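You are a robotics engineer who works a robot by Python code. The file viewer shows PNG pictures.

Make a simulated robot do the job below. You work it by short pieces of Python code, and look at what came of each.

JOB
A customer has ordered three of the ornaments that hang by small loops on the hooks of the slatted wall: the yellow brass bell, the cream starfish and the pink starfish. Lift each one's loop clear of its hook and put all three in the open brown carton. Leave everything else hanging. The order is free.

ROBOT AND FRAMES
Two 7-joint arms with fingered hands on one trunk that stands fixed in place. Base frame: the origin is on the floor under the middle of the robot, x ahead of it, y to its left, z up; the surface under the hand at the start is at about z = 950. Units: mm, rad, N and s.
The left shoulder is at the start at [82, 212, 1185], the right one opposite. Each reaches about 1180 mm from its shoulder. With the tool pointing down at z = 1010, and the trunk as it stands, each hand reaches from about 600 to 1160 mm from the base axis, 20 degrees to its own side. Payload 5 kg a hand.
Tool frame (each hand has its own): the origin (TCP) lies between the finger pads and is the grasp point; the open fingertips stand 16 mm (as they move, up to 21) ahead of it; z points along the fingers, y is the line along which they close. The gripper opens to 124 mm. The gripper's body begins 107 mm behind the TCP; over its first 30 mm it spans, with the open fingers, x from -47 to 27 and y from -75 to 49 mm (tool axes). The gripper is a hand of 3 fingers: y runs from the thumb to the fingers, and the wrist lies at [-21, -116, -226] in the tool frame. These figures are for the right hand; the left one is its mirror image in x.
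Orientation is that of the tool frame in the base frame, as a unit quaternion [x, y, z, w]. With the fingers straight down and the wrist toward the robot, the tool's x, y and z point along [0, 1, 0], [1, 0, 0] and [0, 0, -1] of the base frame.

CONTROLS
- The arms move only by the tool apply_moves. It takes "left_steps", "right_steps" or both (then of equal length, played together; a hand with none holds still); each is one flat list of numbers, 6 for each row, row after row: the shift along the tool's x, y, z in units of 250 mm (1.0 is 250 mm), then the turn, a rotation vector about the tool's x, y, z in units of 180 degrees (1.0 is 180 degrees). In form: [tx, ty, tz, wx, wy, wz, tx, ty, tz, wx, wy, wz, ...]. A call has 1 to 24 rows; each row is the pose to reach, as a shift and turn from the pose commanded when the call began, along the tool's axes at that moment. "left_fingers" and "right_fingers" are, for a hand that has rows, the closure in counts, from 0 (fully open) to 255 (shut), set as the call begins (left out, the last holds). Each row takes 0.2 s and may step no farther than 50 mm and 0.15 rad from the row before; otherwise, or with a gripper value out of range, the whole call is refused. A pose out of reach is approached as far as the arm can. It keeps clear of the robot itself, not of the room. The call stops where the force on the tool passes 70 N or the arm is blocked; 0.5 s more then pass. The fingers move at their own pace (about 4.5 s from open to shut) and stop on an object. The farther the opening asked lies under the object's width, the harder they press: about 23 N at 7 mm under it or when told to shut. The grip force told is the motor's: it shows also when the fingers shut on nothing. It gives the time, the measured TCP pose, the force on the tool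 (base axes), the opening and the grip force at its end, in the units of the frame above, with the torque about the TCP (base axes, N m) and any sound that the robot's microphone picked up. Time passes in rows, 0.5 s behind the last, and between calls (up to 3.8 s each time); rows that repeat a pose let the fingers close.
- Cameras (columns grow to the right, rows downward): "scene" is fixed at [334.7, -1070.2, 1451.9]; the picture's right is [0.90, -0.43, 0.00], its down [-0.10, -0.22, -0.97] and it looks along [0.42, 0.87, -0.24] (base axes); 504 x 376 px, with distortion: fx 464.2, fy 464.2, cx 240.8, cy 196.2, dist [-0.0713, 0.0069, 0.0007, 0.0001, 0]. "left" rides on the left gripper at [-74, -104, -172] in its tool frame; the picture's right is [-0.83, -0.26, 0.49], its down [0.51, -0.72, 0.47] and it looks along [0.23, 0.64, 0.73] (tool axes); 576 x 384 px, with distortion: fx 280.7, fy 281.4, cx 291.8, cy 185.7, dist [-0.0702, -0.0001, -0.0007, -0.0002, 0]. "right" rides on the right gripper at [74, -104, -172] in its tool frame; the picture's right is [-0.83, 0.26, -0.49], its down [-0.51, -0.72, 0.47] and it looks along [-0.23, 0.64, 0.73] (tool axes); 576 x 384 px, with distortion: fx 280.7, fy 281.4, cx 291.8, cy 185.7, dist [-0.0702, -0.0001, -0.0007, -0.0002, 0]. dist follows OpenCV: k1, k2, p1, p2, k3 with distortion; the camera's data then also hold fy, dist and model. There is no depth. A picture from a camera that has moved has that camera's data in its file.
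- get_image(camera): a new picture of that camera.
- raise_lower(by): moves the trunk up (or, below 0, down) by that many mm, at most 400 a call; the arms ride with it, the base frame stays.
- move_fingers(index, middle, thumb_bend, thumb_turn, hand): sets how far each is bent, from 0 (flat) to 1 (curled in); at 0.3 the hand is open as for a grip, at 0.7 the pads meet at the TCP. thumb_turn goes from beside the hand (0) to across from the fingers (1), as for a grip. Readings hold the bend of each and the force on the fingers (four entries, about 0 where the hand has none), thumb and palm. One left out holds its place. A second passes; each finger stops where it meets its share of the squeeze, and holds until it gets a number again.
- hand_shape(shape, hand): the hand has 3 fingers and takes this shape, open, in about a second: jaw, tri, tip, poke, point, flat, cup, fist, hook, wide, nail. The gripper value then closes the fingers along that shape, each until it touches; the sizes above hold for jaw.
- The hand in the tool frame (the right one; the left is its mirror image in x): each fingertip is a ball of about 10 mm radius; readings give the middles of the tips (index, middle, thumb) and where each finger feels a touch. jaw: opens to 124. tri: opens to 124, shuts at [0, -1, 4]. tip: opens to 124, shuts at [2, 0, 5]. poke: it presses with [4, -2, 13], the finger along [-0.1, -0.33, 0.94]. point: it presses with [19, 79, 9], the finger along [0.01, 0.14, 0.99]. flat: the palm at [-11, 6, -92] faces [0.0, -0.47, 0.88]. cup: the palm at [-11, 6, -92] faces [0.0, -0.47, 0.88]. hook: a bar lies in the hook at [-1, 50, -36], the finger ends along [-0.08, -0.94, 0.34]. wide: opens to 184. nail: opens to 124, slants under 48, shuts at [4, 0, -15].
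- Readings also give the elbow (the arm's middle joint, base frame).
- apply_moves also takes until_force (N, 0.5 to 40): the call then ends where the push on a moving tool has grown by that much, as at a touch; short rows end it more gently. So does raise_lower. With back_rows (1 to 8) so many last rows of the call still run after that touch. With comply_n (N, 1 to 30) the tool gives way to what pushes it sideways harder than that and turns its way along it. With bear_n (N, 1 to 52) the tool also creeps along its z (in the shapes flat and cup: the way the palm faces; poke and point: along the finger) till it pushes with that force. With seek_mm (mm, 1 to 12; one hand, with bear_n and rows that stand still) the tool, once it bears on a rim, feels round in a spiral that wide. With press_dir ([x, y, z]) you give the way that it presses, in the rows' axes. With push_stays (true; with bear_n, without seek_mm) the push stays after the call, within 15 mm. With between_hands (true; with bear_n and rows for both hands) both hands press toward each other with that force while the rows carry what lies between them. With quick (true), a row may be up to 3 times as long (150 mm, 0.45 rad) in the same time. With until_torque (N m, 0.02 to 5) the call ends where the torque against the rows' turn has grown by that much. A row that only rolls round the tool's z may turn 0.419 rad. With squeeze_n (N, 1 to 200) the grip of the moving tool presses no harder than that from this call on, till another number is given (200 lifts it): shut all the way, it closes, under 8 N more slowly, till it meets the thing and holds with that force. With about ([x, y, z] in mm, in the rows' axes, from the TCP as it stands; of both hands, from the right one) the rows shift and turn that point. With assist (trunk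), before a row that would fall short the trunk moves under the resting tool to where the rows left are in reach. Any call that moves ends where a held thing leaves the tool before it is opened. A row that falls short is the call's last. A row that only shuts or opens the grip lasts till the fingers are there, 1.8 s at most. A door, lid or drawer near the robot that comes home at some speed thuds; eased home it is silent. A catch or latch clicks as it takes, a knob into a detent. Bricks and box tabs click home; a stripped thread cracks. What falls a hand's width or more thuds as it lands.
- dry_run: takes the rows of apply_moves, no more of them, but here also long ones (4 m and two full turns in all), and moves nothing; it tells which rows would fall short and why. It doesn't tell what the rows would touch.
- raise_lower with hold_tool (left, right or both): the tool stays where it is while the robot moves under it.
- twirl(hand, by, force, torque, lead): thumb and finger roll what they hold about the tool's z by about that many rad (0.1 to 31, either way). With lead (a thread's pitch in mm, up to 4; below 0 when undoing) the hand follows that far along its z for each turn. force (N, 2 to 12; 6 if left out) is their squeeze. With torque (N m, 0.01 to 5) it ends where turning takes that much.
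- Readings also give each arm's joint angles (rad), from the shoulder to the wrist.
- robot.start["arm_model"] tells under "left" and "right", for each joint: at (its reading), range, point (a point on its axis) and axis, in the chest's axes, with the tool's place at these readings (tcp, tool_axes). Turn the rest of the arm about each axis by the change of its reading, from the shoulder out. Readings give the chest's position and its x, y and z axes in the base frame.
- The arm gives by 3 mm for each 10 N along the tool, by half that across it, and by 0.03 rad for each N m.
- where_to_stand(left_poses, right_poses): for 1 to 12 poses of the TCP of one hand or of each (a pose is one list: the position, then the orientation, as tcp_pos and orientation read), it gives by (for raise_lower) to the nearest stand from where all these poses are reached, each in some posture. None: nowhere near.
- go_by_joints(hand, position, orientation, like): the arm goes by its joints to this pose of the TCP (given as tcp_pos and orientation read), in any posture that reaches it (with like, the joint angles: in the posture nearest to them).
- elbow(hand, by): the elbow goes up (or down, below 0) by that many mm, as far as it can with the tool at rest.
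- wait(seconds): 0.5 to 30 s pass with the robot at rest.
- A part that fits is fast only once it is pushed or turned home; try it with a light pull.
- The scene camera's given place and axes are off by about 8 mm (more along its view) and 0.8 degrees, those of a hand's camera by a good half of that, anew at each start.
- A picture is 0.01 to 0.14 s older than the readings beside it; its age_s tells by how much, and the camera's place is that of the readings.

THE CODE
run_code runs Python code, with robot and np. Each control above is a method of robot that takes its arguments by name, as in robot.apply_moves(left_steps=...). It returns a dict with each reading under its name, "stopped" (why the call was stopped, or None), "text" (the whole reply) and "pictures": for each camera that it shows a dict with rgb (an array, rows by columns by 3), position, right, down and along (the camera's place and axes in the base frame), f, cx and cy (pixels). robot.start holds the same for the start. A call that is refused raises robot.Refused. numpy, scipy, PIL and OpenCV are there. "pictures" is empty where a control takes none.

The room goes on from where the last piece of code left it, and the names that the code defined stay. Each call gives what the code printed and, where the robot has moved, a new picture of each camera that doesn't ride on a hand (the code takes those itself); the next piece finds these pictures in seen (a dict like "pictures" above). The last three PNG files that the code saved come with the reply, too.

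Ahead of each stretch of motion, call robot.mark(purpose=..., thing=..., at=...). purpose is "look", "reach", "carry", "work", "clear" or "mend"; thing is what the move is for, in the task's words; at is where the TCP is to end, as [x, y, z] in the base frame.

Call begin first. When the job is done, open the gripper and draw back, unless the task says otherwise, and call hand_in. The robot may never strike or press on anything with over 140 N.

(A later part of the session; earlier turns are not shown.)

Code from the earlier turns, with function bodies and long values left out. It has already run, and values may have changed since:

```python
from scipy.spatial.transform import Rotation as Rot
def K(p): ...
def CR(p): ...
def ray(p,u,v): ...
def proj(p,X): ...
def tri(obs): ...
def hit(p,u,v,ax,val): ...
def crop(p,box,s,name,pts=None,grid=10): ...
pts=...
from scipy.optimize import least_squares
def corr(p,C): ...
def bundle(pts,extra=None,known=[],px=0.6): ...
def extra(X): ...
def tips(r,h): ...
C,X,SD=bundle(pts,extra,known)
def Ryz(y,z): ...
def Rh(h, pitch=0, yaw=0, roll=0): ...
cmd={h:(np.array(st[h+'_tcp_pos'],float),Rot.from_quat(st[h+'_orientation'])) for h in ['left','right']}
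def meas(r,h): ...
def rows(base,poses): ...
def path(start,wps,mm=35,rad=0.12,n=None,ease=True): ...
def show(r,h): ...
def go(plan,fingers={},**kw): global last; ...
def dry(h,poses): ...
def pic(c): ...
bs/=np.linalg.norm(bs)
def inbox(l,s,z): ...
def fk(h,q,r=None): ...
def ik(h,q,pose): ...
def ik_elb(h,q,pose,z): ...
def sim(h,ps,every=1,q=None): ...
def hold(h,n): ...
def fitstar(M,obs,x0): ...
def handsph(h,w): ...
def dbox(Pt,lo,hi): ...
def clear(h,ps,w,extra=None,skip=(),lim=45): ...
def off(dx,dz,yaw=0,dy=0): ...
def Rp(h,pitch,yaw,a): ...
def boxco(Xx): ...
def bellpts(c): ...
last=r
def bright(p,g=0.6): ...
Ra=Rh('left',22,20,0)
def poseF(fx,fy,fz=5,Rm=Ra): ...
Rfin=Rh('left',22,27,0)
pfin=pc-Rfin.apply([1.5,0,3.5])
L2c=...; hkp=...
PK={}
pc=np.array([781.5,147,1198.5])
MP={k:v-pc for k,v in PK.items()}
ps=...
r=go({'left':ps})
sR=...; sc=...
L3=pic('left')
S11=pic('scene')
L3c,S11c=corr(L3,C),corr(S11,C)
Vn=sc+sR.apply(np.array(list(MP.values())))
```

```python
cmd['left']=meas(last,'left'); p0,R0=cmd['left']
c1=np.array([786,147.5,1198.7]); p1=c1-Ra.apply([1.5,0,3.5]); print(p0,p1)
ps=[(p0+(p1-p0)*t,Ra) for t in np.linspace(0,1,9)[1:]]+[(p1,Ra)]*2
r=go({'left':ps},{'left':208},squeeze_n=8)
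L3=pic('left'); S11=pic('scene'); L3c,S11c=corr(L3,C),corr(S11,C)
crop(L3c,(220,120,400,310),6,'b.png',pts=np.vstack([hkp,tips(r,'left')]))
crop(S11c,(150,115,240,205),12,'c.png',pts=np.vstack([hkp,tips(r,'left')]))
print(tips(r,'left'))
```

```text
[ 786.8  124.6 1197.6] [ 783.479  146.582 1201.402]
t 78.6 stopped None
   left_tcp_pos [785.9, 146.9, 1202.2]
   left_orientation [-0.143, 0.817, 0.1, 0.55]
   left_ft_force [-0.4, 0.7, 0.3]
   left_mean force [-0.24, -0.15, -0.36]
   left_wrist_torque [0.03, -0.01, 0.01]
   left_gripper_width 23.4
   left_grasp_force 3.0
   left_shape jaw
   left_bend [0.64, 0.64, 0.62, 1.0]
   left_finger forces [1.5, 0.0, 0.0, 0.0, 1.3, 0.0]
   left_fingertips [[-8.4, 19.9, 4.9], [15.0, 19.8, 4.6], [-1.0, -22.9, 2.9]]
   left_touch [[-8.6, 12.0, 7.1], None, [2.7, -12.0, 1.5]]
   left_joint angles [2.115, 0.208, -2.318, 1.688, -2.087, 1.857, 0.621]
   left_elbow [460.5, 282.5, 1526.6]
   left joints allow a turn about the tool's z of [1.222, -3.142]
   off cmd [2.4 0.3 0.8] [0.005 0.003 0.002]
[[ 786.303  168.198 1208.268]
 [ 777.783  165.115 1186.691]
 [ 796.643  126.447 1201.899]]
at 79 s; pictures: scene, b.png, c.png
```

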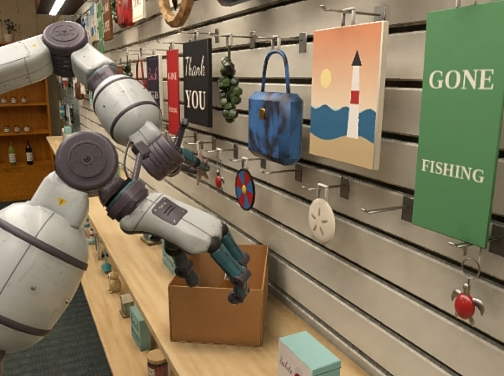

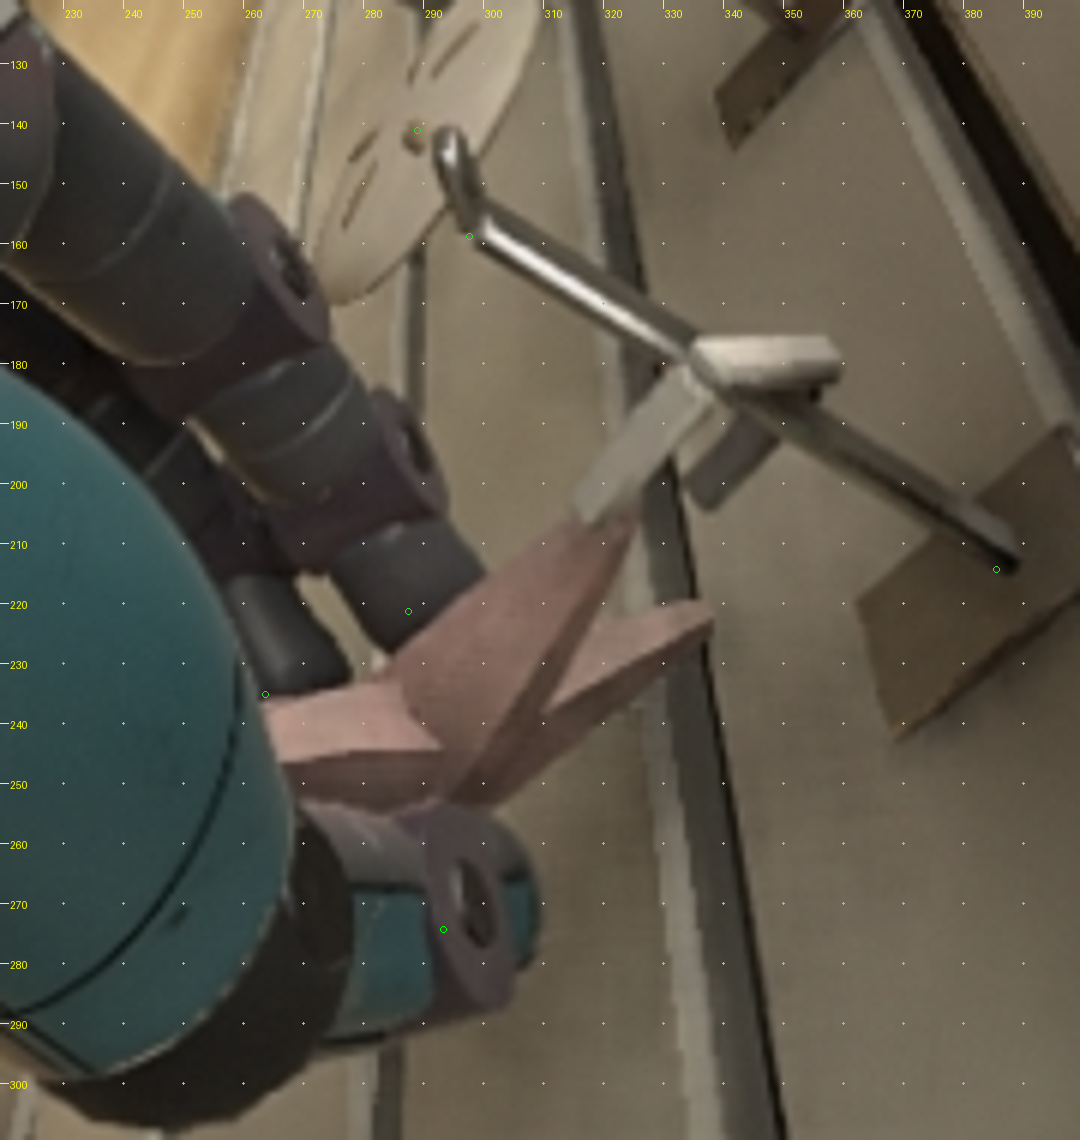

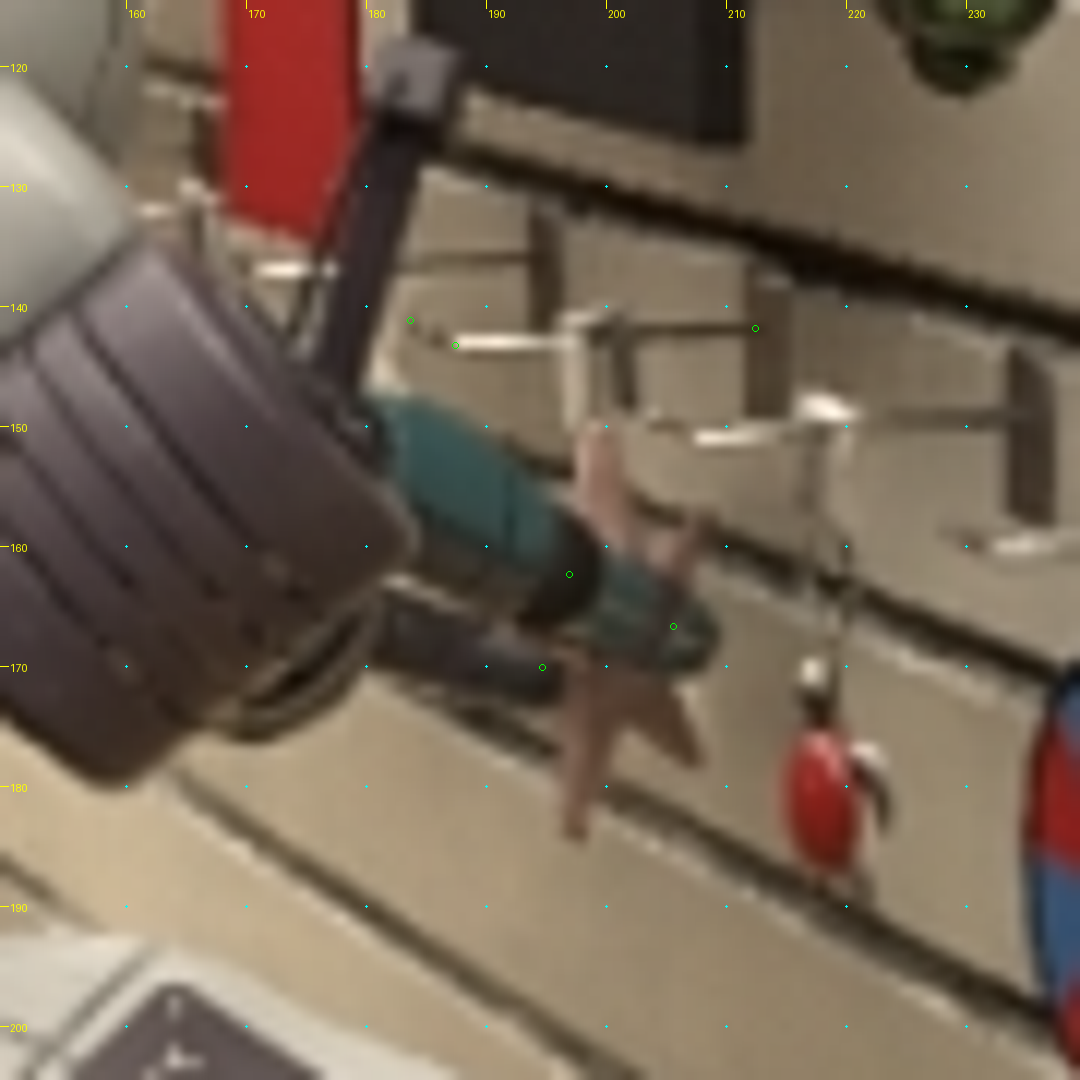

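```python
sc,sR=fitstar(MP,[('top',L3c,322,203.5),('armL',L3c,337,222),('loopL',L3c,356.5,179.5),('loopR',L3c,338,179),('loopLb',L3c,336.5,202),('loopRb',L3c,317,204.5),('loopR',S11c,197.3,141.3),('loopL',S11c,201.3,141),('top',S11c,199.7,150),('legR',S11c,197.3,184),('legL',S11c,207.7,178)],[790,147,1198,-50,0,0])
p,Rm=meas(last,'left')
for k in MP: print(k,(sc+sR.apply(MP[k])).round(1),Rm.inv().apply(sc+sR.apply(MP[k])-p).round(1))
print('centre in tool',Rm.inv().apply(sc-p))
```

```text
fit [ 794.9  155.2 1197.5  -53.8   -2.5    2.6] rms 0.56
top [ 788.8  155.  1247.2] [-43.7   6.9 -11.8]
armL [ 828.5  182.9 1220.9] [-36.9  19.3  41.5]
armR [ 756.4  126.8 1207.3] [  8.2  -8.7 -34. ]
legL [ 826.6  175.2 1157.8] [23.3 12.4 61.1]
c [ 787.   163.5 1198.6] [ 0.9 15.2  7.6]
loopL [ 800.6  164.1 1271.7] [-71.8  11.5  -7.7]
loopR [ 781.5  150.1 1270.6] [-62.3   4.9 -28.5]
loopLb [ 801.7  163.6 1248. ] [-50.1  10.5   2. ]
loopRb [ 783.8  150.4 1246.7] [-41.    4.3 -17.4]
legR [ 776.8  140.2 1153.2] [49.5 -3.5  8.3]
centre in tool [ 0.155  4.706 12.232]
at 79 s; pictures: none, as the robot has not moved
```

```python
def fitstar2(M,obs,x0,ly=149.5):
    def f(x):
        Rm=Rot.from_euler('ZYX',x[3:],degrees=True); lc=x[:3]+Rm.apply((M['loopL']+M['loopR'])/2)
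        return np.concatenate([proj(p,x[:3]+Rm.apply(M[k]))[0]-[u,v] for k,p,u,v in obs]+[[(lc[1]-ly)/.7]])
    s=least_squares(f,x0); print('fit',s.x.round(1),'rms',np.sqrt(np.mean(s.fun**2)).round(2)); return s.x[:3],Rot.from_euler('ZYX',s.x[3:],degrees=True)
sc,sR=fitstar2(MP,[('top',L3c,322,203.5),('armL',L3c,337,222),('loopL',L3c,356.5,179.5),('loopR',L3c,338,179),('loopLb',L3c,336.5,202),('loopRb',L3c,317,204.5),('loopR',S11c,197.3,141.3),('loopL',S11c,201.3,141),('top',S11c,199.7,150),('legR',S11c,197.3,184),('legL',S11c,207.7,178)],[790,147,1198,-50,0,0])
ct=Rm.inv().apply(sc-p); print('centre in tool',ct)
if abs(ct[2]-4)<4.5:
    p0,R0=meas(last,'left'); cmd['left']=(p0,R0); lp=np.array([788,149.5,1272.5])
    r=go({'left':[off(0,0,y) for y in (2,4,6,7,7,7,7,7)]},{'left':255},squeeze_n=11)
    L4=pic('left'); S12=pic('scene'); L4c,S12c=corr(L4,C),corr(S12,C)
    crop(L4c,(220,120,400,310),6,'b.png',pts=np.vstack([hkp,tips(r,'left')]))
    crop(S12c,(150,115,240,205),12,'c.png',pts=np.vstack([hkp,tips(r,'left')]))
```

```text
fit [ 791.2  148.9 1201.   -53.    -2.3    3.1] rms 0.82
centre in tool [-0.972  0.068  5.677]
t 80.7 stopped None
   left_tcp_pos [785.8, 146.4, 1201.6]
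   left_orientation [-0.195, 0.807, 0.127, 0.543]
   left_ft_force [0.0, -0.2, 0.3]
   left_mean force [-0.29, -0.04, -0.03]
   left_wrist_torque [0.03, -0.02, -0.03]
   left_gripper_width 21.3
   left_grasp_force 5.2
   left_shape jaw
   left_bend [0.64, 0.65, 0.63, 1.0]
   left_finger forces [2.4, 0.2, 0.0, 0.0, 2.5, 0.0]
   left_fingertips [[-8.8, 18.7, 3.1], [14.4, 19.7, 4.1], [-0.6, -19.6, 3.5]]
   left_touch [[-6.2, 9.6, 5.9], None, [2.1, -11.4, 3.1]]
   left_joint angles [2.084, 0.176, -2.288, 1.6, -2.009, 1.925, 0.642]
   left_elbow [464.5, 269.7, 1511.2]
   left joints allow a turn about the tool's z of [1.396, -2.967]
   off cmd [-0.4 -0.3 -0.6] [-0.013 -0.003 -0.003]
at 81 s; pictures: scene, b.png, c.png
```

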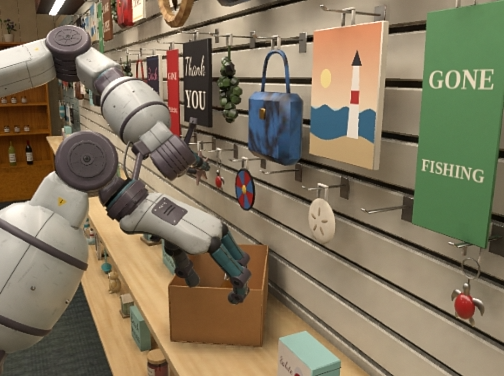

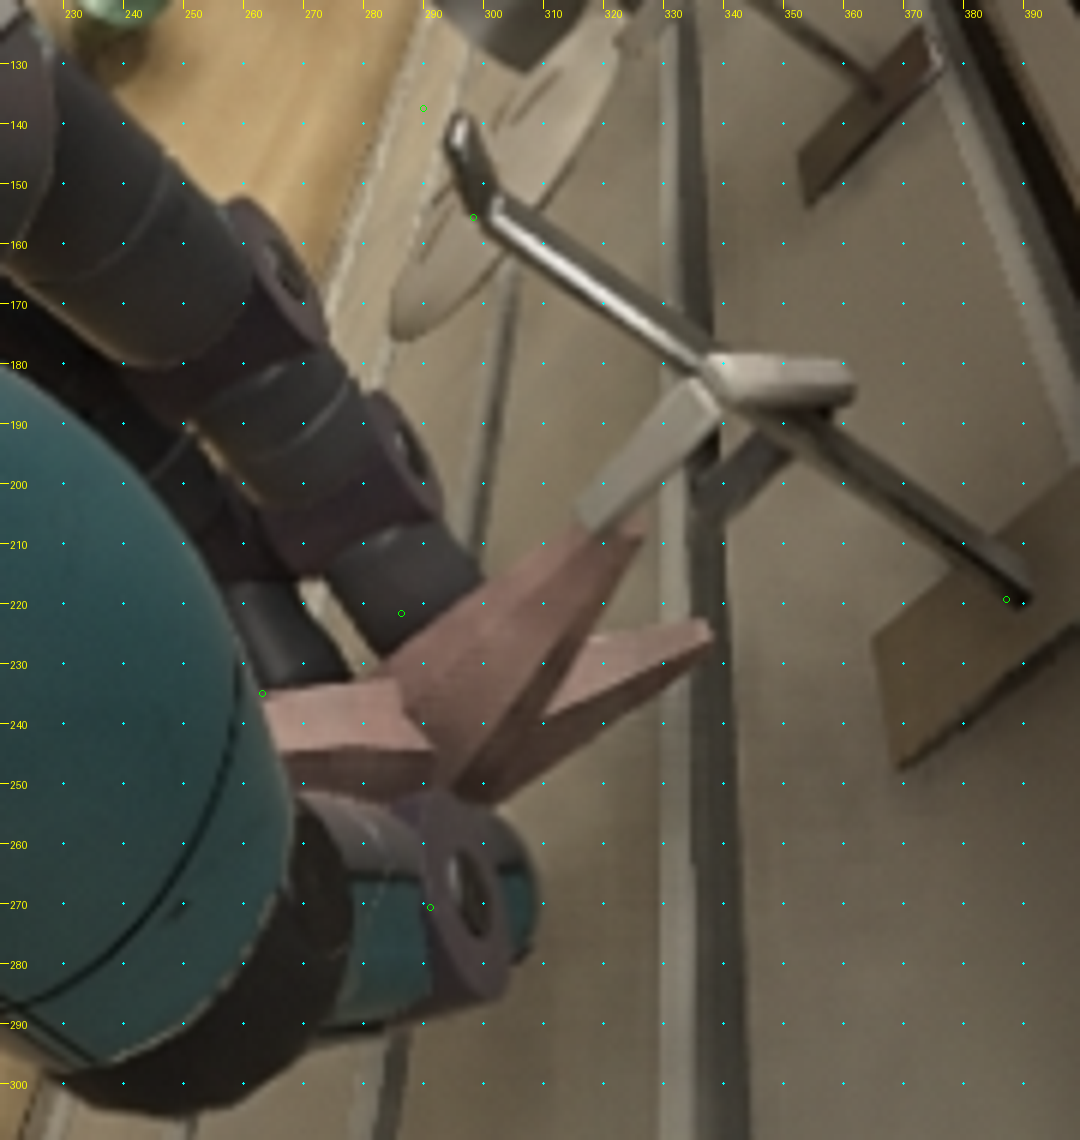

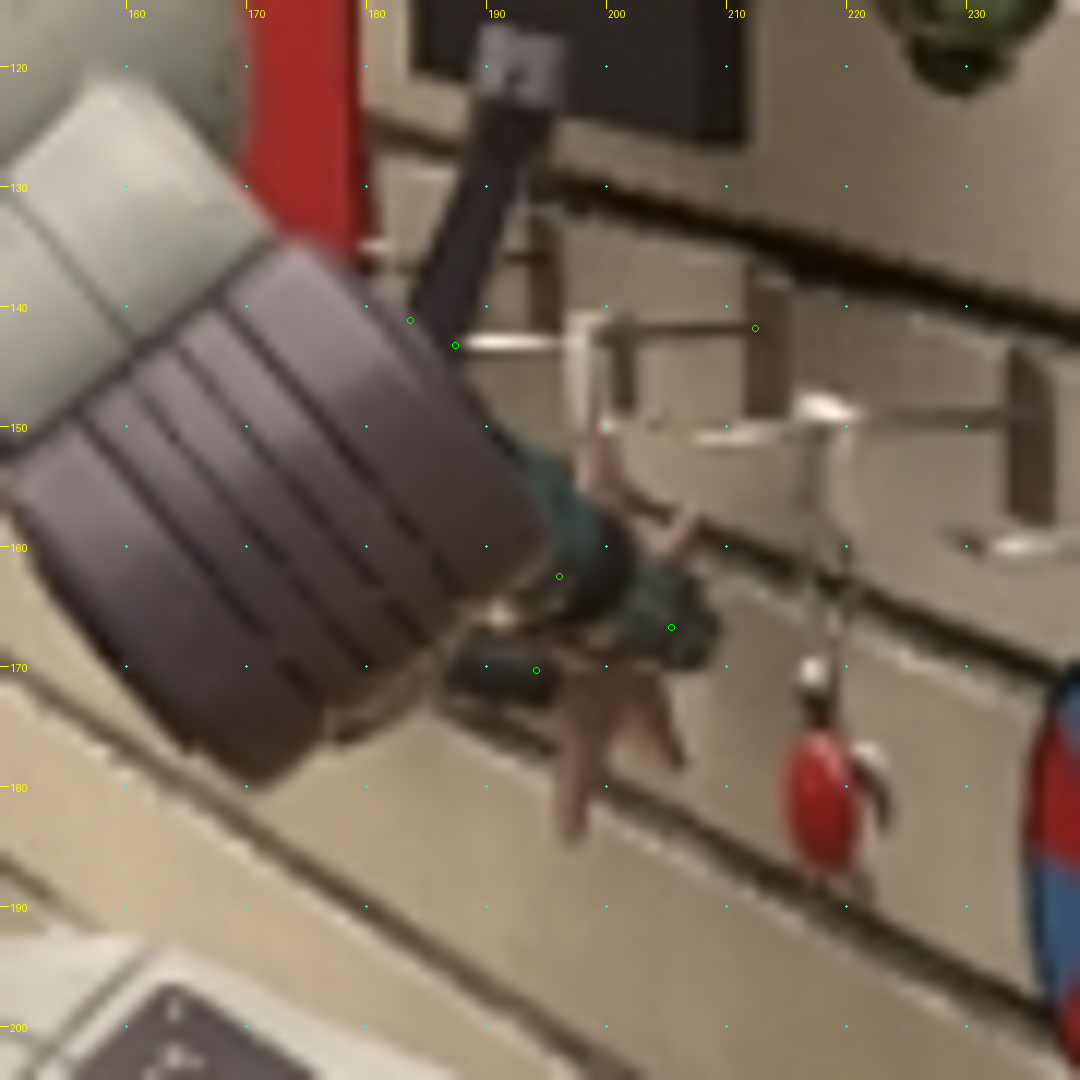

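```python
robot.mark(purpose='carry',thing='pink starfish',at=[float(v) for v in inbox(-45,-10,1005)])
p0,R0=meas(last,'left'); cmd['left']=(p0,R0); lp=np.array([788.5,149.5,1272.5])
pin={k:Rm.inv().apply(sc+sR.apply(MP[k])-p) for k in MP}
ps1=[off(0,2),off(0,5),off(-3,8.5,1),off(-11,9.5,2.5),off(-20,10,4),off(-29,11,5)]
ps2=[off(-38,12.5,5),off(-47,15,5),off(-57,16,5),off(-70,16.5,5)]
dry('left',ps1+ps2)
r=go({'left':ps1},until_force=3,squeeze_n=12)
L4=pic('left'); L4c=corr(L4,C); crop(L4c,(220,120,400,310),6,'a.png')
if not r['stopped'] and r['left_finger forces'][4]>5:
    r=go({'left':ps2},until_force=3)
L4=pic('left'); S12=pic('scene'); L4c,S12c=corr(L4,C),corr(S12,C)
pp,RR=meas(r,'left'); Vn=pp+RR.apply(np.array(list(pin.values())))
crop(L4c,(220,120,430,310),6,'b.png',pts=Vn)
crop(S12c,(130,115,220,205),12,'c.png',pts=Vn)
```

```text
every row is in reach
left fingertips at the last pose, as now bent (base frame): [[711.0, 166.0, 1224.0], [703.0, 161.0, 1203.0], [728.0, 131.0, 1217.0]]
t 82.8 stopped None
   left_tcp_pos [756.2, 146.4, 1213.4]
   left_orientation [-0.23, 0.796, 0.153, 0.539]
   left_ft_force [-1.0, -0.2, -0.6]
   left_wrist_torque [-0.01, -0.02, 0.0]
   left_gripper_width 17.7
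   left_grasp_force 8.3
   left_shape jaw
   left_bend [0.64, 0.65, 0.64, 1.0]
   left_finger forces [5.1, 1.9, 0.0, 0.0, 6.9, 0.1]
   left_fingertips [[-7.5, 18.6, 4.8], [15.0, 17.9, 4.0], [0.3, -18.9, 2.7]]
   left_touch [[-7.3, 11.0, 5.9], [13.0, 10.5, 6.0], [1.6, -11.3, 2.8]]
   left_joint angles [2.087, 0.175, -2.258, 1.62, -1.93, 2.016, 0.703]
   left_elbow [465.3, 262.9, 1514.1]
   left joints allow a turn about the tool's z of [0.873, -2.967]
   off cmd [-0.9  0.2  0.8] [ 0.005 -0.004  0.003]
t 84.9 stopped None
   left_tcp_pos [715.4, 144.9, 1218.4]
   left_orientation [-0.23, 0.796, 0.153, 0.539]
   left_ft_force [0.4, 0.2, -0.7]
   left_wrist_torque [-0.03, -0.02, 0.01]
   left_gripper_width 17.7
   left_grasp_force 8.6
   left_shape jaw
   left_bend [0.64, 0.65, 0.64, 1.0]
   left_finger forces [5.0, 2.0, 0.0, 0.0, 6.9, 0.0]
   left_fingertips [[-7.5, 18.6, 4.8], [15.0, 17.9, 4.0], [0.3, -18.9, 2.7]]
   left_touch [[-6.6, 11.6, 5.5], [12.8, 9.8, 6.2], [2.5, -10.9, 3.2]]
   left_joint angles [2.145, 0.168, -2.295, 1.735, -1.843, 2.009, 0.799]
   left_elbow [457.8, 264.2, 1542.5]
   left joints allow a turn about the tool's z of [0.698, -2.967]
   off cmd [-0.7 -1.3  0.3] [ 0.005 -0.004  0.003]
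at 85 s; pictures: scene, a.png, b.png, c.png
```

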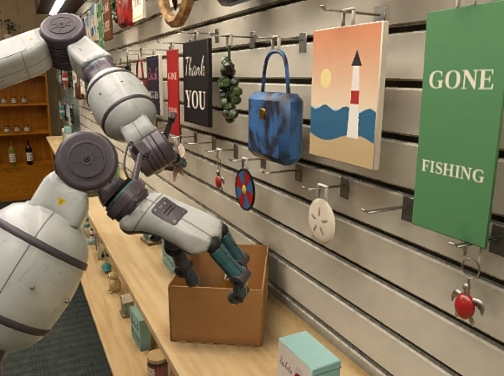

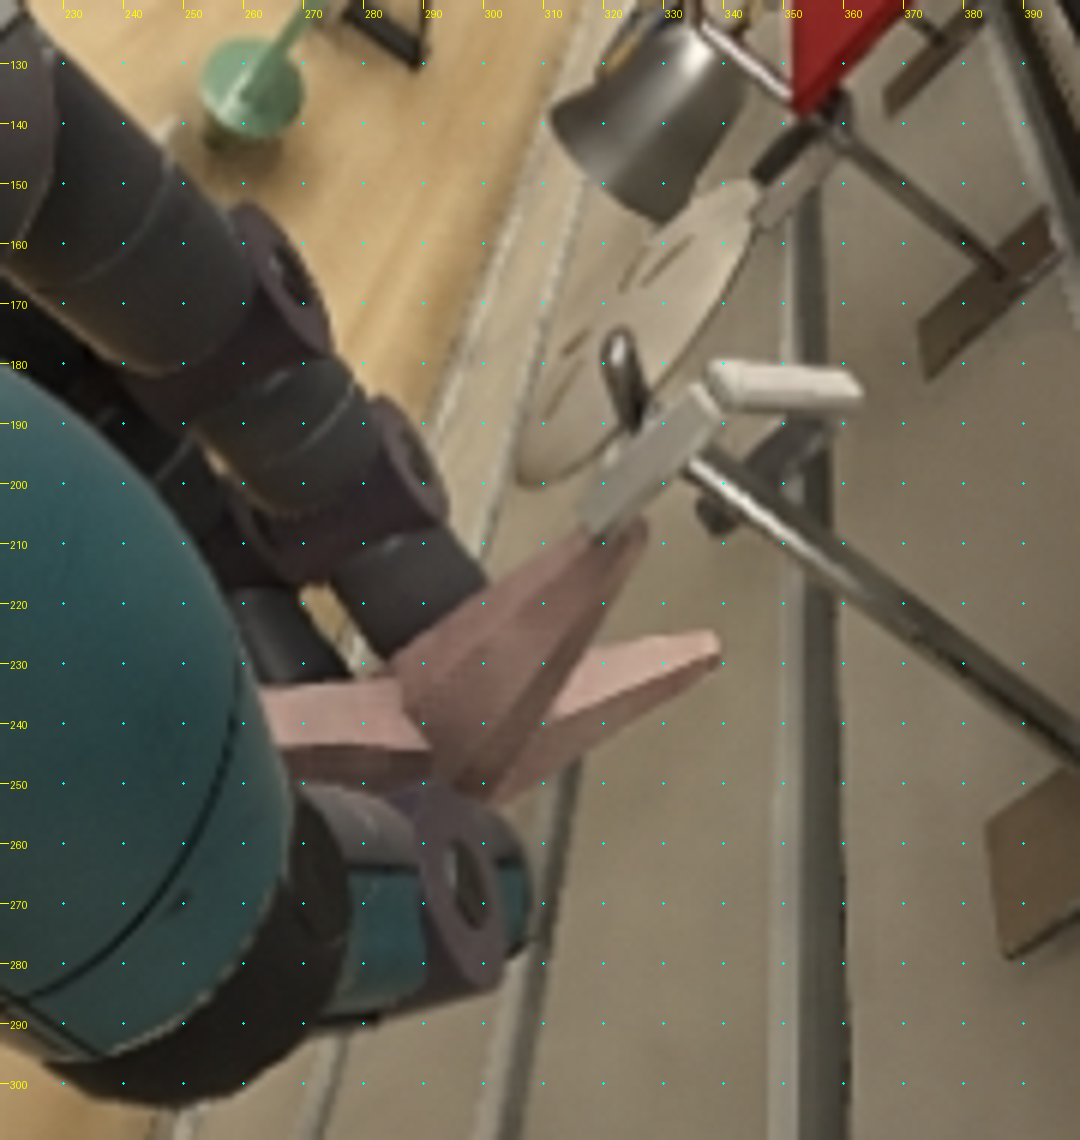

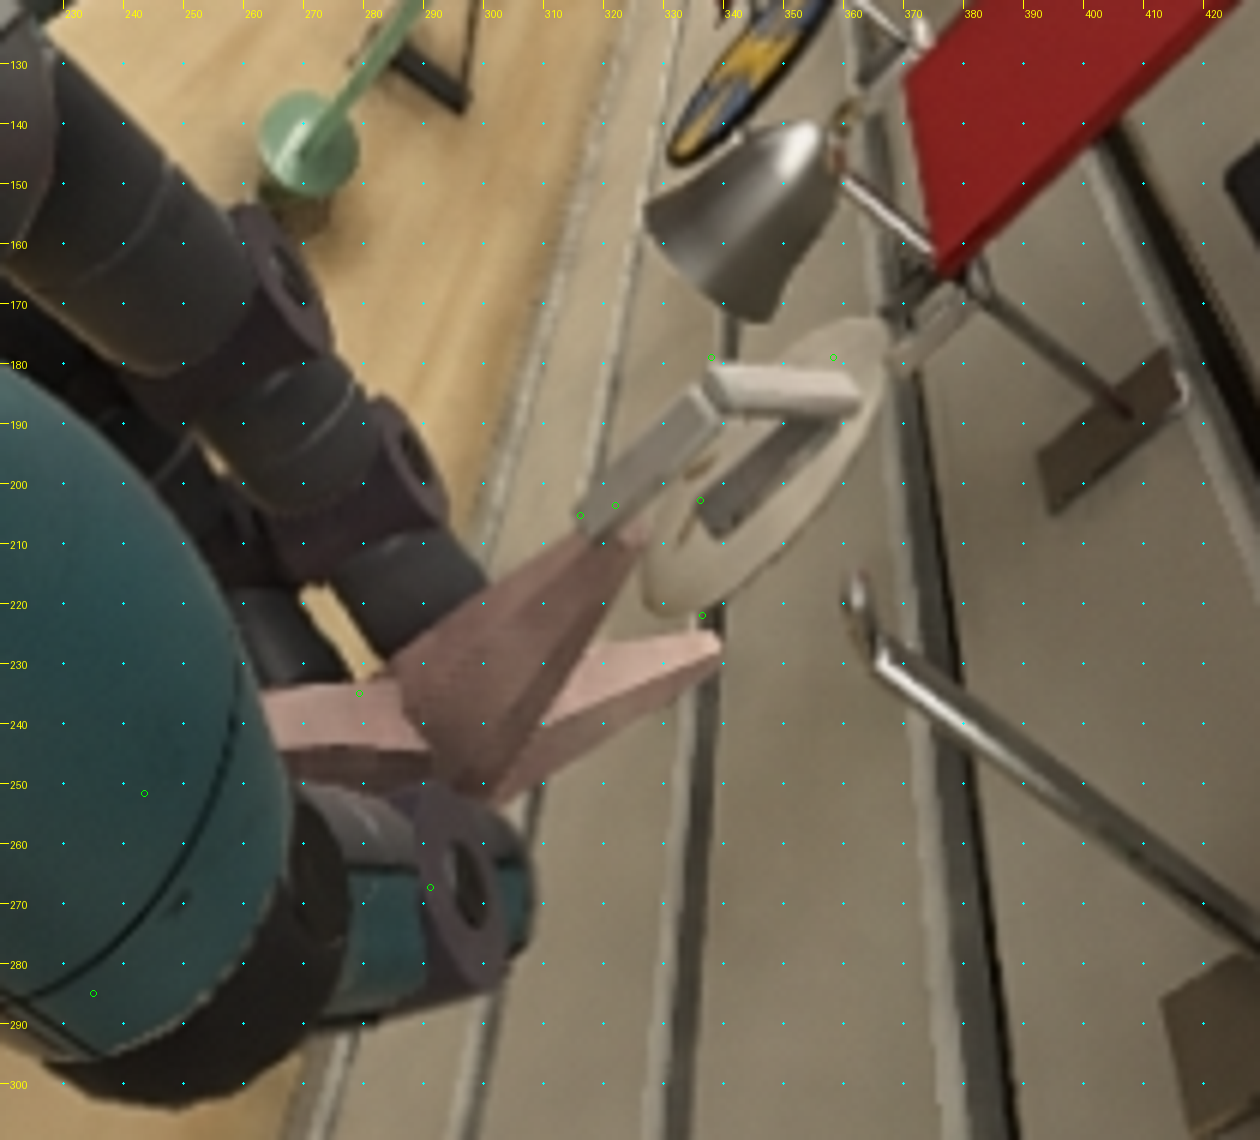

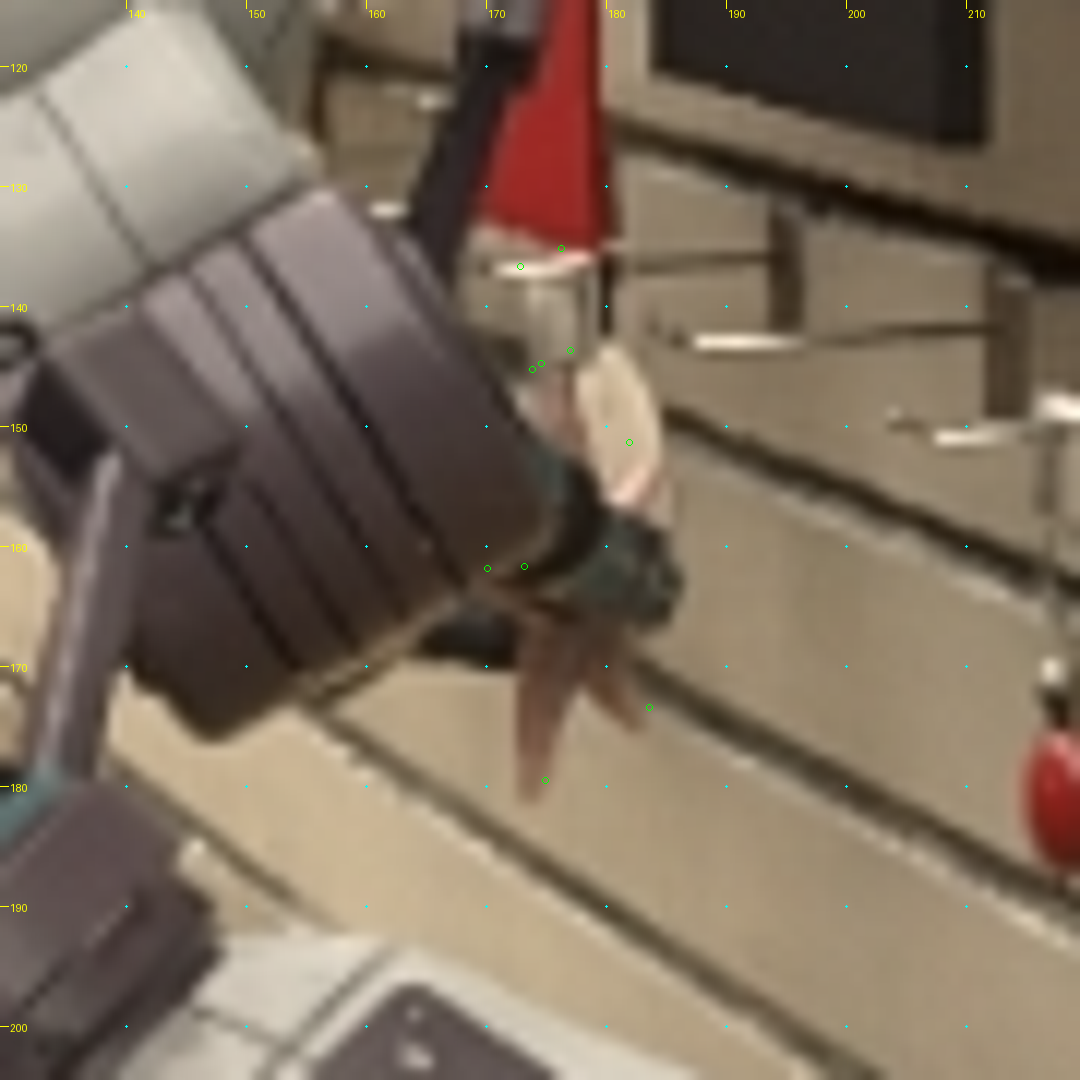

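```python
exp_=np.array([list(v)+[4] for v in pin.values()]); print(exp_.round(0))
pr,Rr=meas(last,'right'); Hr=handsph('right',63); Pr=pr+Rr.apply(Hr[:,:3])
def hands(ps):
    Hl=np.vstack([handsph('left',20),exp_])
    return min((np.linalg.norm((p+Rm.apply(Hl[:,:3]))[:,None]-Pr[None],axis=2)-Hl[:,3:4]-Hr[:,3][None]).min() for p,Rm in ps)
for pitch,yaw,a,l,s in [(85,-115,-8,-28,12),(80,-100,-6,-28,10),(90,-121,-8,-28,12)]:
    Rq=Rp('left',pitch,yaw,a); E=Rq.apply(exp_[:,:3]); low=E[:,2].min()-2
    pq=inbox(l,s,952-low); print(pq,Rq.apply([0,1,0]),[boxco(pq+E[i]) for i in (1,3)])
    ps=path(cmd['left'],[([675,50,1205],Rp('left',36,5,-2)),(inbox(l+15,s-8,1155),Rp('left',pitch-8,yaw+10,a)),(inbox(l,s,1085),Rq),(pq+[0,0,32],Rq)],rad=0.135,mm=36)
    print(len(ps),'hands',hands(ps)); clear('left',ps,20,exp_); clear('left',[(pq+[0,0,12],Rq)],66); sim('left',ps,5); dry('left',ps[1::2]+[(pq,Rq)])
```

```text
[[-45.   2. -19.   4.]
 [-38.  15.  34.   4.]
 [  7. -14. -40.   4.]
 [ 22.   9.  55.   4.]
 [ -0.  10.   1.   4.]
 [-73.   7. -15.   4.]
 [-63.  -0. -36.   4.]
 [-51.   6.  -5.   4.]
 [-42.  -1. -24.   4.]
 [ 48.  -8.   2.   4.]]
[ 684.03  -274.073 1008.584] [ 0.903 -0.408  0.139] [array([-66.,  36., 980.]), array([ -9.,  26., 954.])]
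24 hands 80.07430455935625
{'signs': (39, 0, [-38.0, 15.0, 34.0]), 'hook150': (14, 0, [-51.0, 6.0, -5.0]), 'turtle0': (41, 6, [-38.0, 15.0, 34.0]), 'hook0': (27, 6, [-73.0, 7.0, -15.0]), 'disc': (37, 18, [30.0, 42.0, -38.0]), 'hook-150': (31, 10, [-73.0, 7.0, -15.0]), 'bag': (43, 17, [-12.0, 28.0, -82.0]), 'c_near': (13, 23, [-73.0, 7.0, -15.0]), 'c_back': (27, 23, [29.0, 40.0, -30.0]), 'c_front': (40, 23, [-2.0, -36.0, -55.0])}
{'c_back': (8, 0, [25.0, 57.0, -8.0]), 'c_front': (29, 0, [-2.0, -43.0, -55.0])}
0 [ 710.  135. 1217.] [ 2.15  0.17 -2.28  1.77 -1.85  1.99  0.77] elb [ 454.  267. 1548.] wr [ 579.  -70. 1289.] shelf 339 box 240
5 [ 675.   13. 1200.] [ 2.22  0.15 -2.21  1.97 -1.98  1.75  0.42] elb [ 441.  254. 1581.] wr [ 482. -101. 1319.] shelf 372 box 299
10 [ 679.  -99. 1191.] [ 2.28  0.1  -2.22  1.99 -2.18  1.43 -0.07] elb [ 431.  231. 1604.] wr [ 467. -115. 1330.] shelf 386 box 311
15 [ 683. -194. 1178.] [ 2.3   0.08 -2.24  1.88 -2.28  0.98 -0.6 ] elb [ 426.  221. 1613.] wr [ 506. -126. 1348.] shelf 399 box 307
20 [ 684. -270. 1120.] [ 2.27 -0.08 -2.34  1.65 -2.11  0.52 -1.23] elb [ 430.  148. 1598.] wr [ 568. -170. 1323.] shelf 373 box 259
23 [ 684. -274. 1041.] [ 2.14 -0.11 -2.36  1.61 -2.29  0.56 -1.18] elb [ 454.  135. 1539.] wr [ 568. -177. 1245.] shelf 295 box 183
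every row is in reach
left fingertips at the last pose, as now bent (base frame): [[697.0, -289.0, 1005.0], [707.0, -268.0, 1004.0], [667.0, -266.0, 1001.0]]
[ 682.319 -273.037 1010.386] [ 0.983 -0.155  0.103] [array([-61.,  43., 985.]), array([-11.,  19., 954.])]
22 hands 65.14780735130891
{'signs': (39, 0, [-38.0, 15.0, 34.0]), 'hook150': (14, 0, [-51.0, 6.0, -5.0]), 'turtle0': (41, 6, [-38.0, 15.0, 34.0]), 'hook0': (27, 5, [-73.0, 7.0, -15.0]), 'disc': (42, 9, [-38.0, 15.0, 34.0]), 'hook-150': (27, 10, [-73.0, 7.0, -15.0]), 'c_back': (31, 21, [-10.0, 33.0, -20.0]), 'c_near': (21, 21, [-73.0, 7.0, -15.0]), 'c_front': (40, 21, [-2.0, -36.0, -47.0])}
{'c_back': (11, 0, [-10.0, 53.0, -12.0]), 'c_front': (29, 0, [-2.0, -43.0, -55.0])}
0 [ 710.  136. 1217.] [ 2.15  0.17 -2.28  1.77 -1.85  1.99  0.77] elb [ 454.  267. 1548.] wr [ 579.  -70. 1289.] shelf 339 box 240
5 [ 675.   11. 1200.] [ 2.22  0.15 -2.2   1.97 -1.98  1.74  0.42] elb [ 441.  255. 1581.] wr [ 481. -102. 1321.] shelf 374 box 300
10 [ 679. -116. 1189.] [ 2.26  0.1  -2.19  1.96 -2.16  1.41 -0.08] elb [ 434.  229. 1598.] wr [ 471. -126. 1335.] shelf 390 box 310
15 [ 683. -226. 1170.] [ 2.25  0.05 -2.19  1.81 -2.18  0.96 -0.67] elb [ 436.  205. 1596.] wr [ 518. -155. 1351.] shelf 401 box 300
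20 [ 682. -273. 1058.] [ 2.13 -0.09 -2.29  1.62 -2.16  0.73 -1.07] elb [ 456.  142. 1537.] wr [ 556. -192. 1263.] shelf 313 box 201
21 [ 682. -273. 1042.] [ 2.11 -0.1  -2.3   1.61 -2.19  0.73 -1.05] elb [ 460.  140. 1525.] wr [ 556. -192. 1248.] shelf 298 box 186
every row is in reach
left fingertips at the last pose, as now bent (base frame): [[699.0, -284.0, 1007.0], [703.0, -261.0, 1004.0], [664.0, -270.0, 1004.0]]
[ 684.03  -274.073 1006.886] [ 0.849 -0.51   0.139] [array([-66.,  32., 975.]), array([ -6.,  28., 954.])]
24 hands 81.19226882874406
{'signs': (39, 0, [-38.0, 15.0, 34.0]), 'hook150': (14, 0, [-51.0, 6.0, -5.0]), 'turtle0': (41, 6, [-38.0, 15.0, 34.0]), 'hook0': (25, 5, [-73.0, 7.0, -15.0]), 'disc': (37, 18, [30.0, 42.0, -38.0]), 'hook-150': (31, 10, [-73.0, 7.0, -15.0]), 'bag': (42, 18, [25.0, 28.0, -82.0]), 'hook-300': (43, 19, [-12.0, 28.0, -82.0]), 'c_near': (10, 22, [-73.0, 7.0, -15.0]), 'c_back': (24, 23, [29.0, 40.0, -30.0]), 'c_front': (39, 23, [-2.0, -36.0, -55.0])}
{'c_back': (5, 0, [25.0, 57.0, -8.0]), 'c_front': (29, 0, [-3.0, -41.0, -65.0])}
0 [ 710.  135. 1217.] [ 2.15  0.17 -2.28  1.77 -1.85  1.98  0.77] elb [ 454.  267. 1548.] wr [ 578.  -70. 1289.] shelf 339 box 240
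5 [ 675.    9. 1200.] [ 2.23  0.14 -2.21  1.97 -1.99  1.75  0.39] elb [ 441.  250. 1583.] wr [ 480. -104. 1319.] shelf 372 box 298
10 [ 679. -100. 1190.] [ 2.29  0.09 -2.23  1.99 -2.18  1.43 -0.13] elb [ 429.  226. 1608.] wr [ 467. -117. 1331.] shelf 386 box 310
15 [ 683. -192. 1179.] [ 2.32  0.07 -2.25  1.88 -2.27  0.96 -0.7 ] elb [ 422.  216. 1620.] wr [ 508. -126. 1352.] shelf 402 box 310
20 [ 684. -270. 1121.] [ 2.3  -0.1  -2.36  1.64 -2.07  0.48 -1.37] elb [ 424.  139. 1606.] wr [ 571. -173. 1328.] shelf 378 box 263
23 [ 684. -274. 1039.] [ 2.15 -0.13 -2.38  1.6  -2.28  0.53 -1.31] elb [ 452.  127. 1542.] wr [ 570. -181. 1246.] shelf 296 box 183
every row is in reach
left fingertips at the last pose, as now bent (base frame): [[696.0, -290.0, 1003.0], [707.0, -270.0, 1004.0], [668.0, -264.0, 1000.0]]
at 85 s; pictures: scene
```

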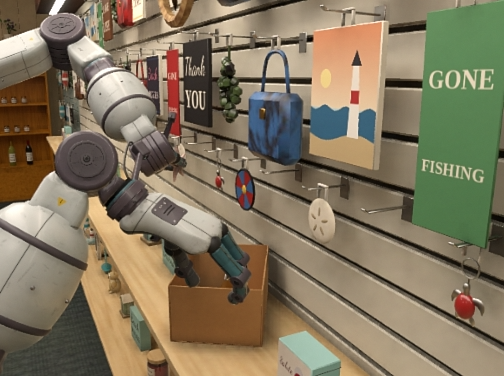

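```python
pitch,yaw,a,l,s=86,-103,-8,-31,7
Rq=Rp('left',pitch,yaw,a); E=Rq.apply(exp_[:,:3]); low=E[:,2].min()-2
pq=inbox(l,s,952-low)
ps=path(cmd['left'],[([670,60,1205],Rp('left',36,7,-2)),(inbox(l+15,s-8,1155),Rp('left',pitch-8,yaw+10,a)),(inbox(l,s,1085),Rq),(pq+[0,0,22],Rq)],rad=0.13,mm=34)
print(len(ps),hands(ps)); clear('left',ps,20,exp_)
d=dry('left',ps[:24])
if 'every row' in d['text']:
    robot.mark(purpose='carry',thing='pink starfish',at=[float(v) for v in pq])
    r=go({'left':ps})
    if not r['stopped']:
        r=go({'left':[(pq+[0,0,z],Rq) for z in (18,14,11,8,5,2,0,-2,-4,-6)]},until_force=2)
    L5=pic('left'); crop(corr(L5,C),(0,0,576,384),2,'a.png',grid=0)
    R7=pic('right'); crop(corr(R7,C),(0,100,288,384),4,'b.png',grid=0)
```

```text
23 51.97972357851813
{'signs': (39, 0, [-38.0, 15.0, 34.0]), 'hook150': (15, 0, [-51.0, 6.0, -5.0]), 'hook0': (30, 6, [-73.0, 7.0, -15.0]), 'hook-150': (32, 10, [-73.0, 7.0, -15.0]), 'c_back': (33, 22, [-12.0, 35.0, -34.0]), 'c_near': (14, 22, [-73.0, 7.0, -15.0]), 'c_front': (33, 22, [-2.0, -36.0, -55.0])}
every row is in reach
left fingertips at the last pose, as now bent (base frame): [[694.0, -285.0, 1027.0], [699.0, -263.0, 1026.0], [660.0, -270.0, 1023.0]]
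t 90.0 stopped None
   left_tcp_pos [677.0, -274.2, 1027.8]
   left_orientation [0.779, 0.623, 0.017, 0.075]
   left_ft_force [-0.9, 0.8, 0.7]
   left_wrist_torque [-0.01, -0.03, -0.01]
   left_gripper_width 18.5
   left_grasp_force 8.4
   left_shape jaw
   left_bend [0.65, 0.65, 0.64, 1.0]
   left_finger forces [5.4, 2.0, 0.0, 0.0, 7.3, 0.0]
   left_fingertips [[-7.5, 18.6, 4.8], [15.0, 17.9, 4.0], [0.3, -18.9, 2.7]]
   left_touch [[-6.5, 11.2, 5.6], [12.7, 9.5, 5.3], [1.1, -11.4, 2.8]]
   left_joint angles [1.911, 0.0, -2.077, 1.609, -2.307, 0.981, -1.319]
   left_elbow [484.0, 180.7, 1439.3]
   left joints allow a turn about the tool's z of [1.047, -5.061]
   off cmd [-1.2 -0.2 -2.5] [0.003 0.    0.001]
t 91.7 stopped stopped in row 6 (left hand): the force on the tool changed by as much as was asked; the commanded pose now lies on the row's line, as far along as the tool got
   left_tcp_pos [678.6, -273.4, 1014.7]
   left_orientation [0.779, 0.623, 0.017, 0.075]
   left_ft_force [-0.4, 0.7, 0.3]
   left_wrist_torque [-0.03, -0.03, 0.04]
   left_gripper_width 17.6
   left_grasp_force 10.7
   left_shape jaw
   left_bend [0.64, 0.65, 0.64, 1.0]
   left_finger forces [6.6, 2.6, 0.0, 0.0, 8.5, 0.0]
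   left_fingertips [[-8.9, 17.3, 4.7], [15.0, 17.9, 4.0], [0.3, -18.9, 2.7]]
   left_touch [[-7.9, 11.3, 6.2], [13.5, 9.5, 5.1], [1.2, -10.8, 3.3]]
   left_joint angles [1.89, -0.003, -2.086, 1.599, -2.33, 0.977, -1.307]
   left_elbow [487.5, 180.0, 1427.7]
   left joints allow a turn about the tool's z of [1.047, -5.585]
   stopped in row 6 (left hand) the force on the tool changed by as much as was asked; the commanded pose now lies on the row's line, as far along as the tool got
   off cmd [0. 0. 0.] [0. 0. 0.]
at 92 s; pictures: scene, a.png, b.png
```

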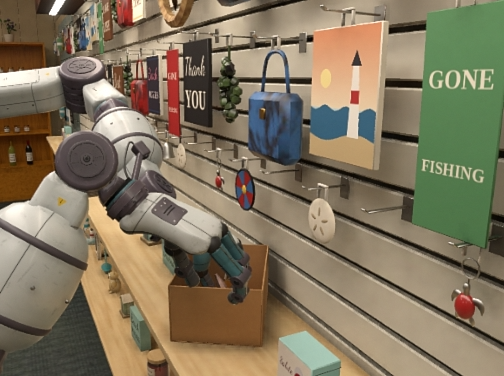

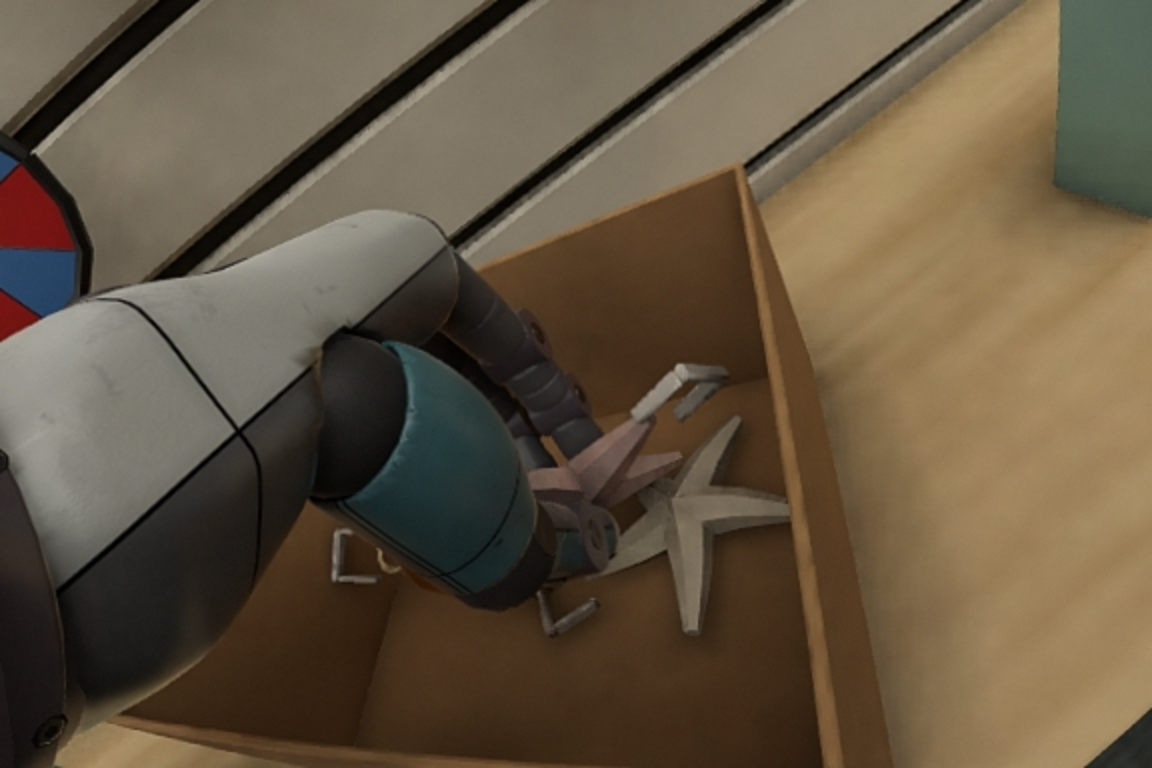

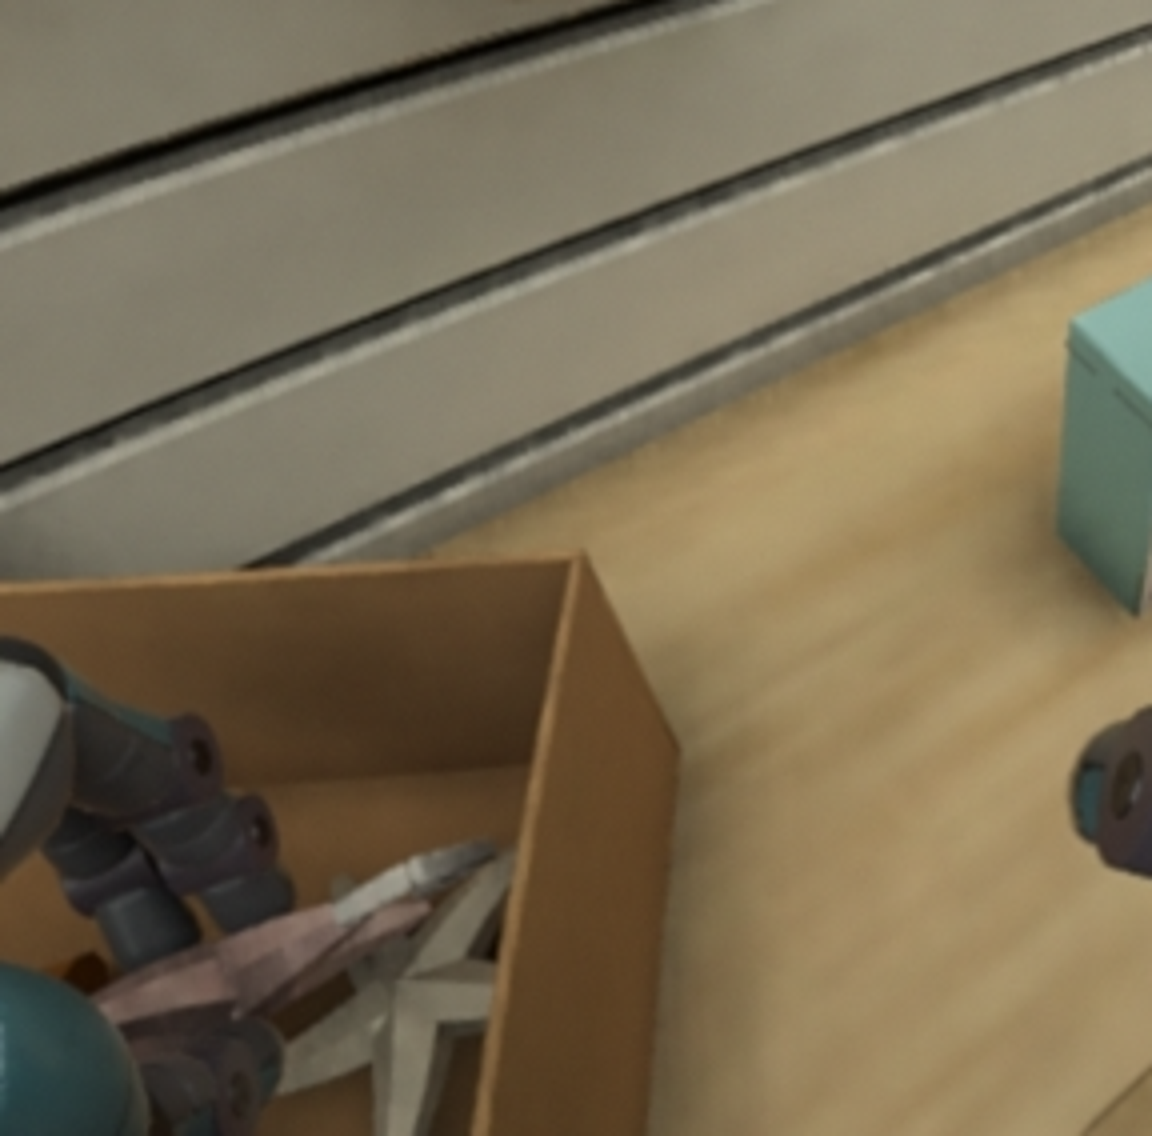

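```python
p0,R0=cmd['left']; end=np.array([590.,-140,1190])
robot.mark(purpose='clear',thing='pink starfish',at=[float(v) for v in end])
ps=[(p0-bs*d+[0,0,z],R0) for d,z in [(1,0),(2.5,0),(4,0),(6,0),(7,1),(8,3),(8,8),(8,16),(8,26),(7,40)]]
ps+=path(ps[-1],[(p0-bs*6+[0,0,85],R0),(p0+[-20,25,135],R0),(end,R0)],mm=30)
print(len(ps),hands(ps)); clear('left',ps,70)
d=dry('left',ps)
if 'every row' in d['text']:
    r=go({'left':ps},{'left':112})
    L5=pic('left'); crop(corr(L5,C),(0,0,576,384),2,'a.png',grid=0)
```

```text
20 52.37660812065127
{'c_back': (13, 0, [-10.0, 55.0, -12.0]), 'c_front': (17, 5, [-3.0, -41.0, -65.0])}
every row is in reach
left fingertips at the last pose, as now bent (base frame): [[605.0, -153.0, 1189.0], [610.0, -130.0, 1188.0], [571.0, -136.0, 1185.0]]
t 98.0 stopped None
   left_tcp_pos [590.5, -139.3, 1189.5]
   left_orientation [0.779, 0.623, 0.016, 0.076]
   left_ft_force [-0.1, 0.7, 0.0]
   left_wrist_torque [0.0, 0.03, 0.01]
   left_gripper_width 66.5
   left_grasp_force 0.0
   left_shape jaw
   left_bend [0.47, 0.48, 0.49, 1.0]
   left_finger forces [0.0, 0.0, 0.1, 0.0, 0.0, 0.0]
   left_fingertips [[-8.4, 44.5, 4.5], [16.2, 43.8, 4.4], [0.4, -45.2, 3.8]]
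   left_joint angles [2.201, 0.328, -1.99, 2.084, -2.159, 1.093, -1.335]
   left_elbow [432.9, 333.6, 1564.4]
   left joints allow a turn about the tool's z of [0.873, -5.411]
   off cmd [ 0.5  0.7 -0.5] [-0.003  0.    -0.   ]
at 98 s; pictures: scene, a.png
```

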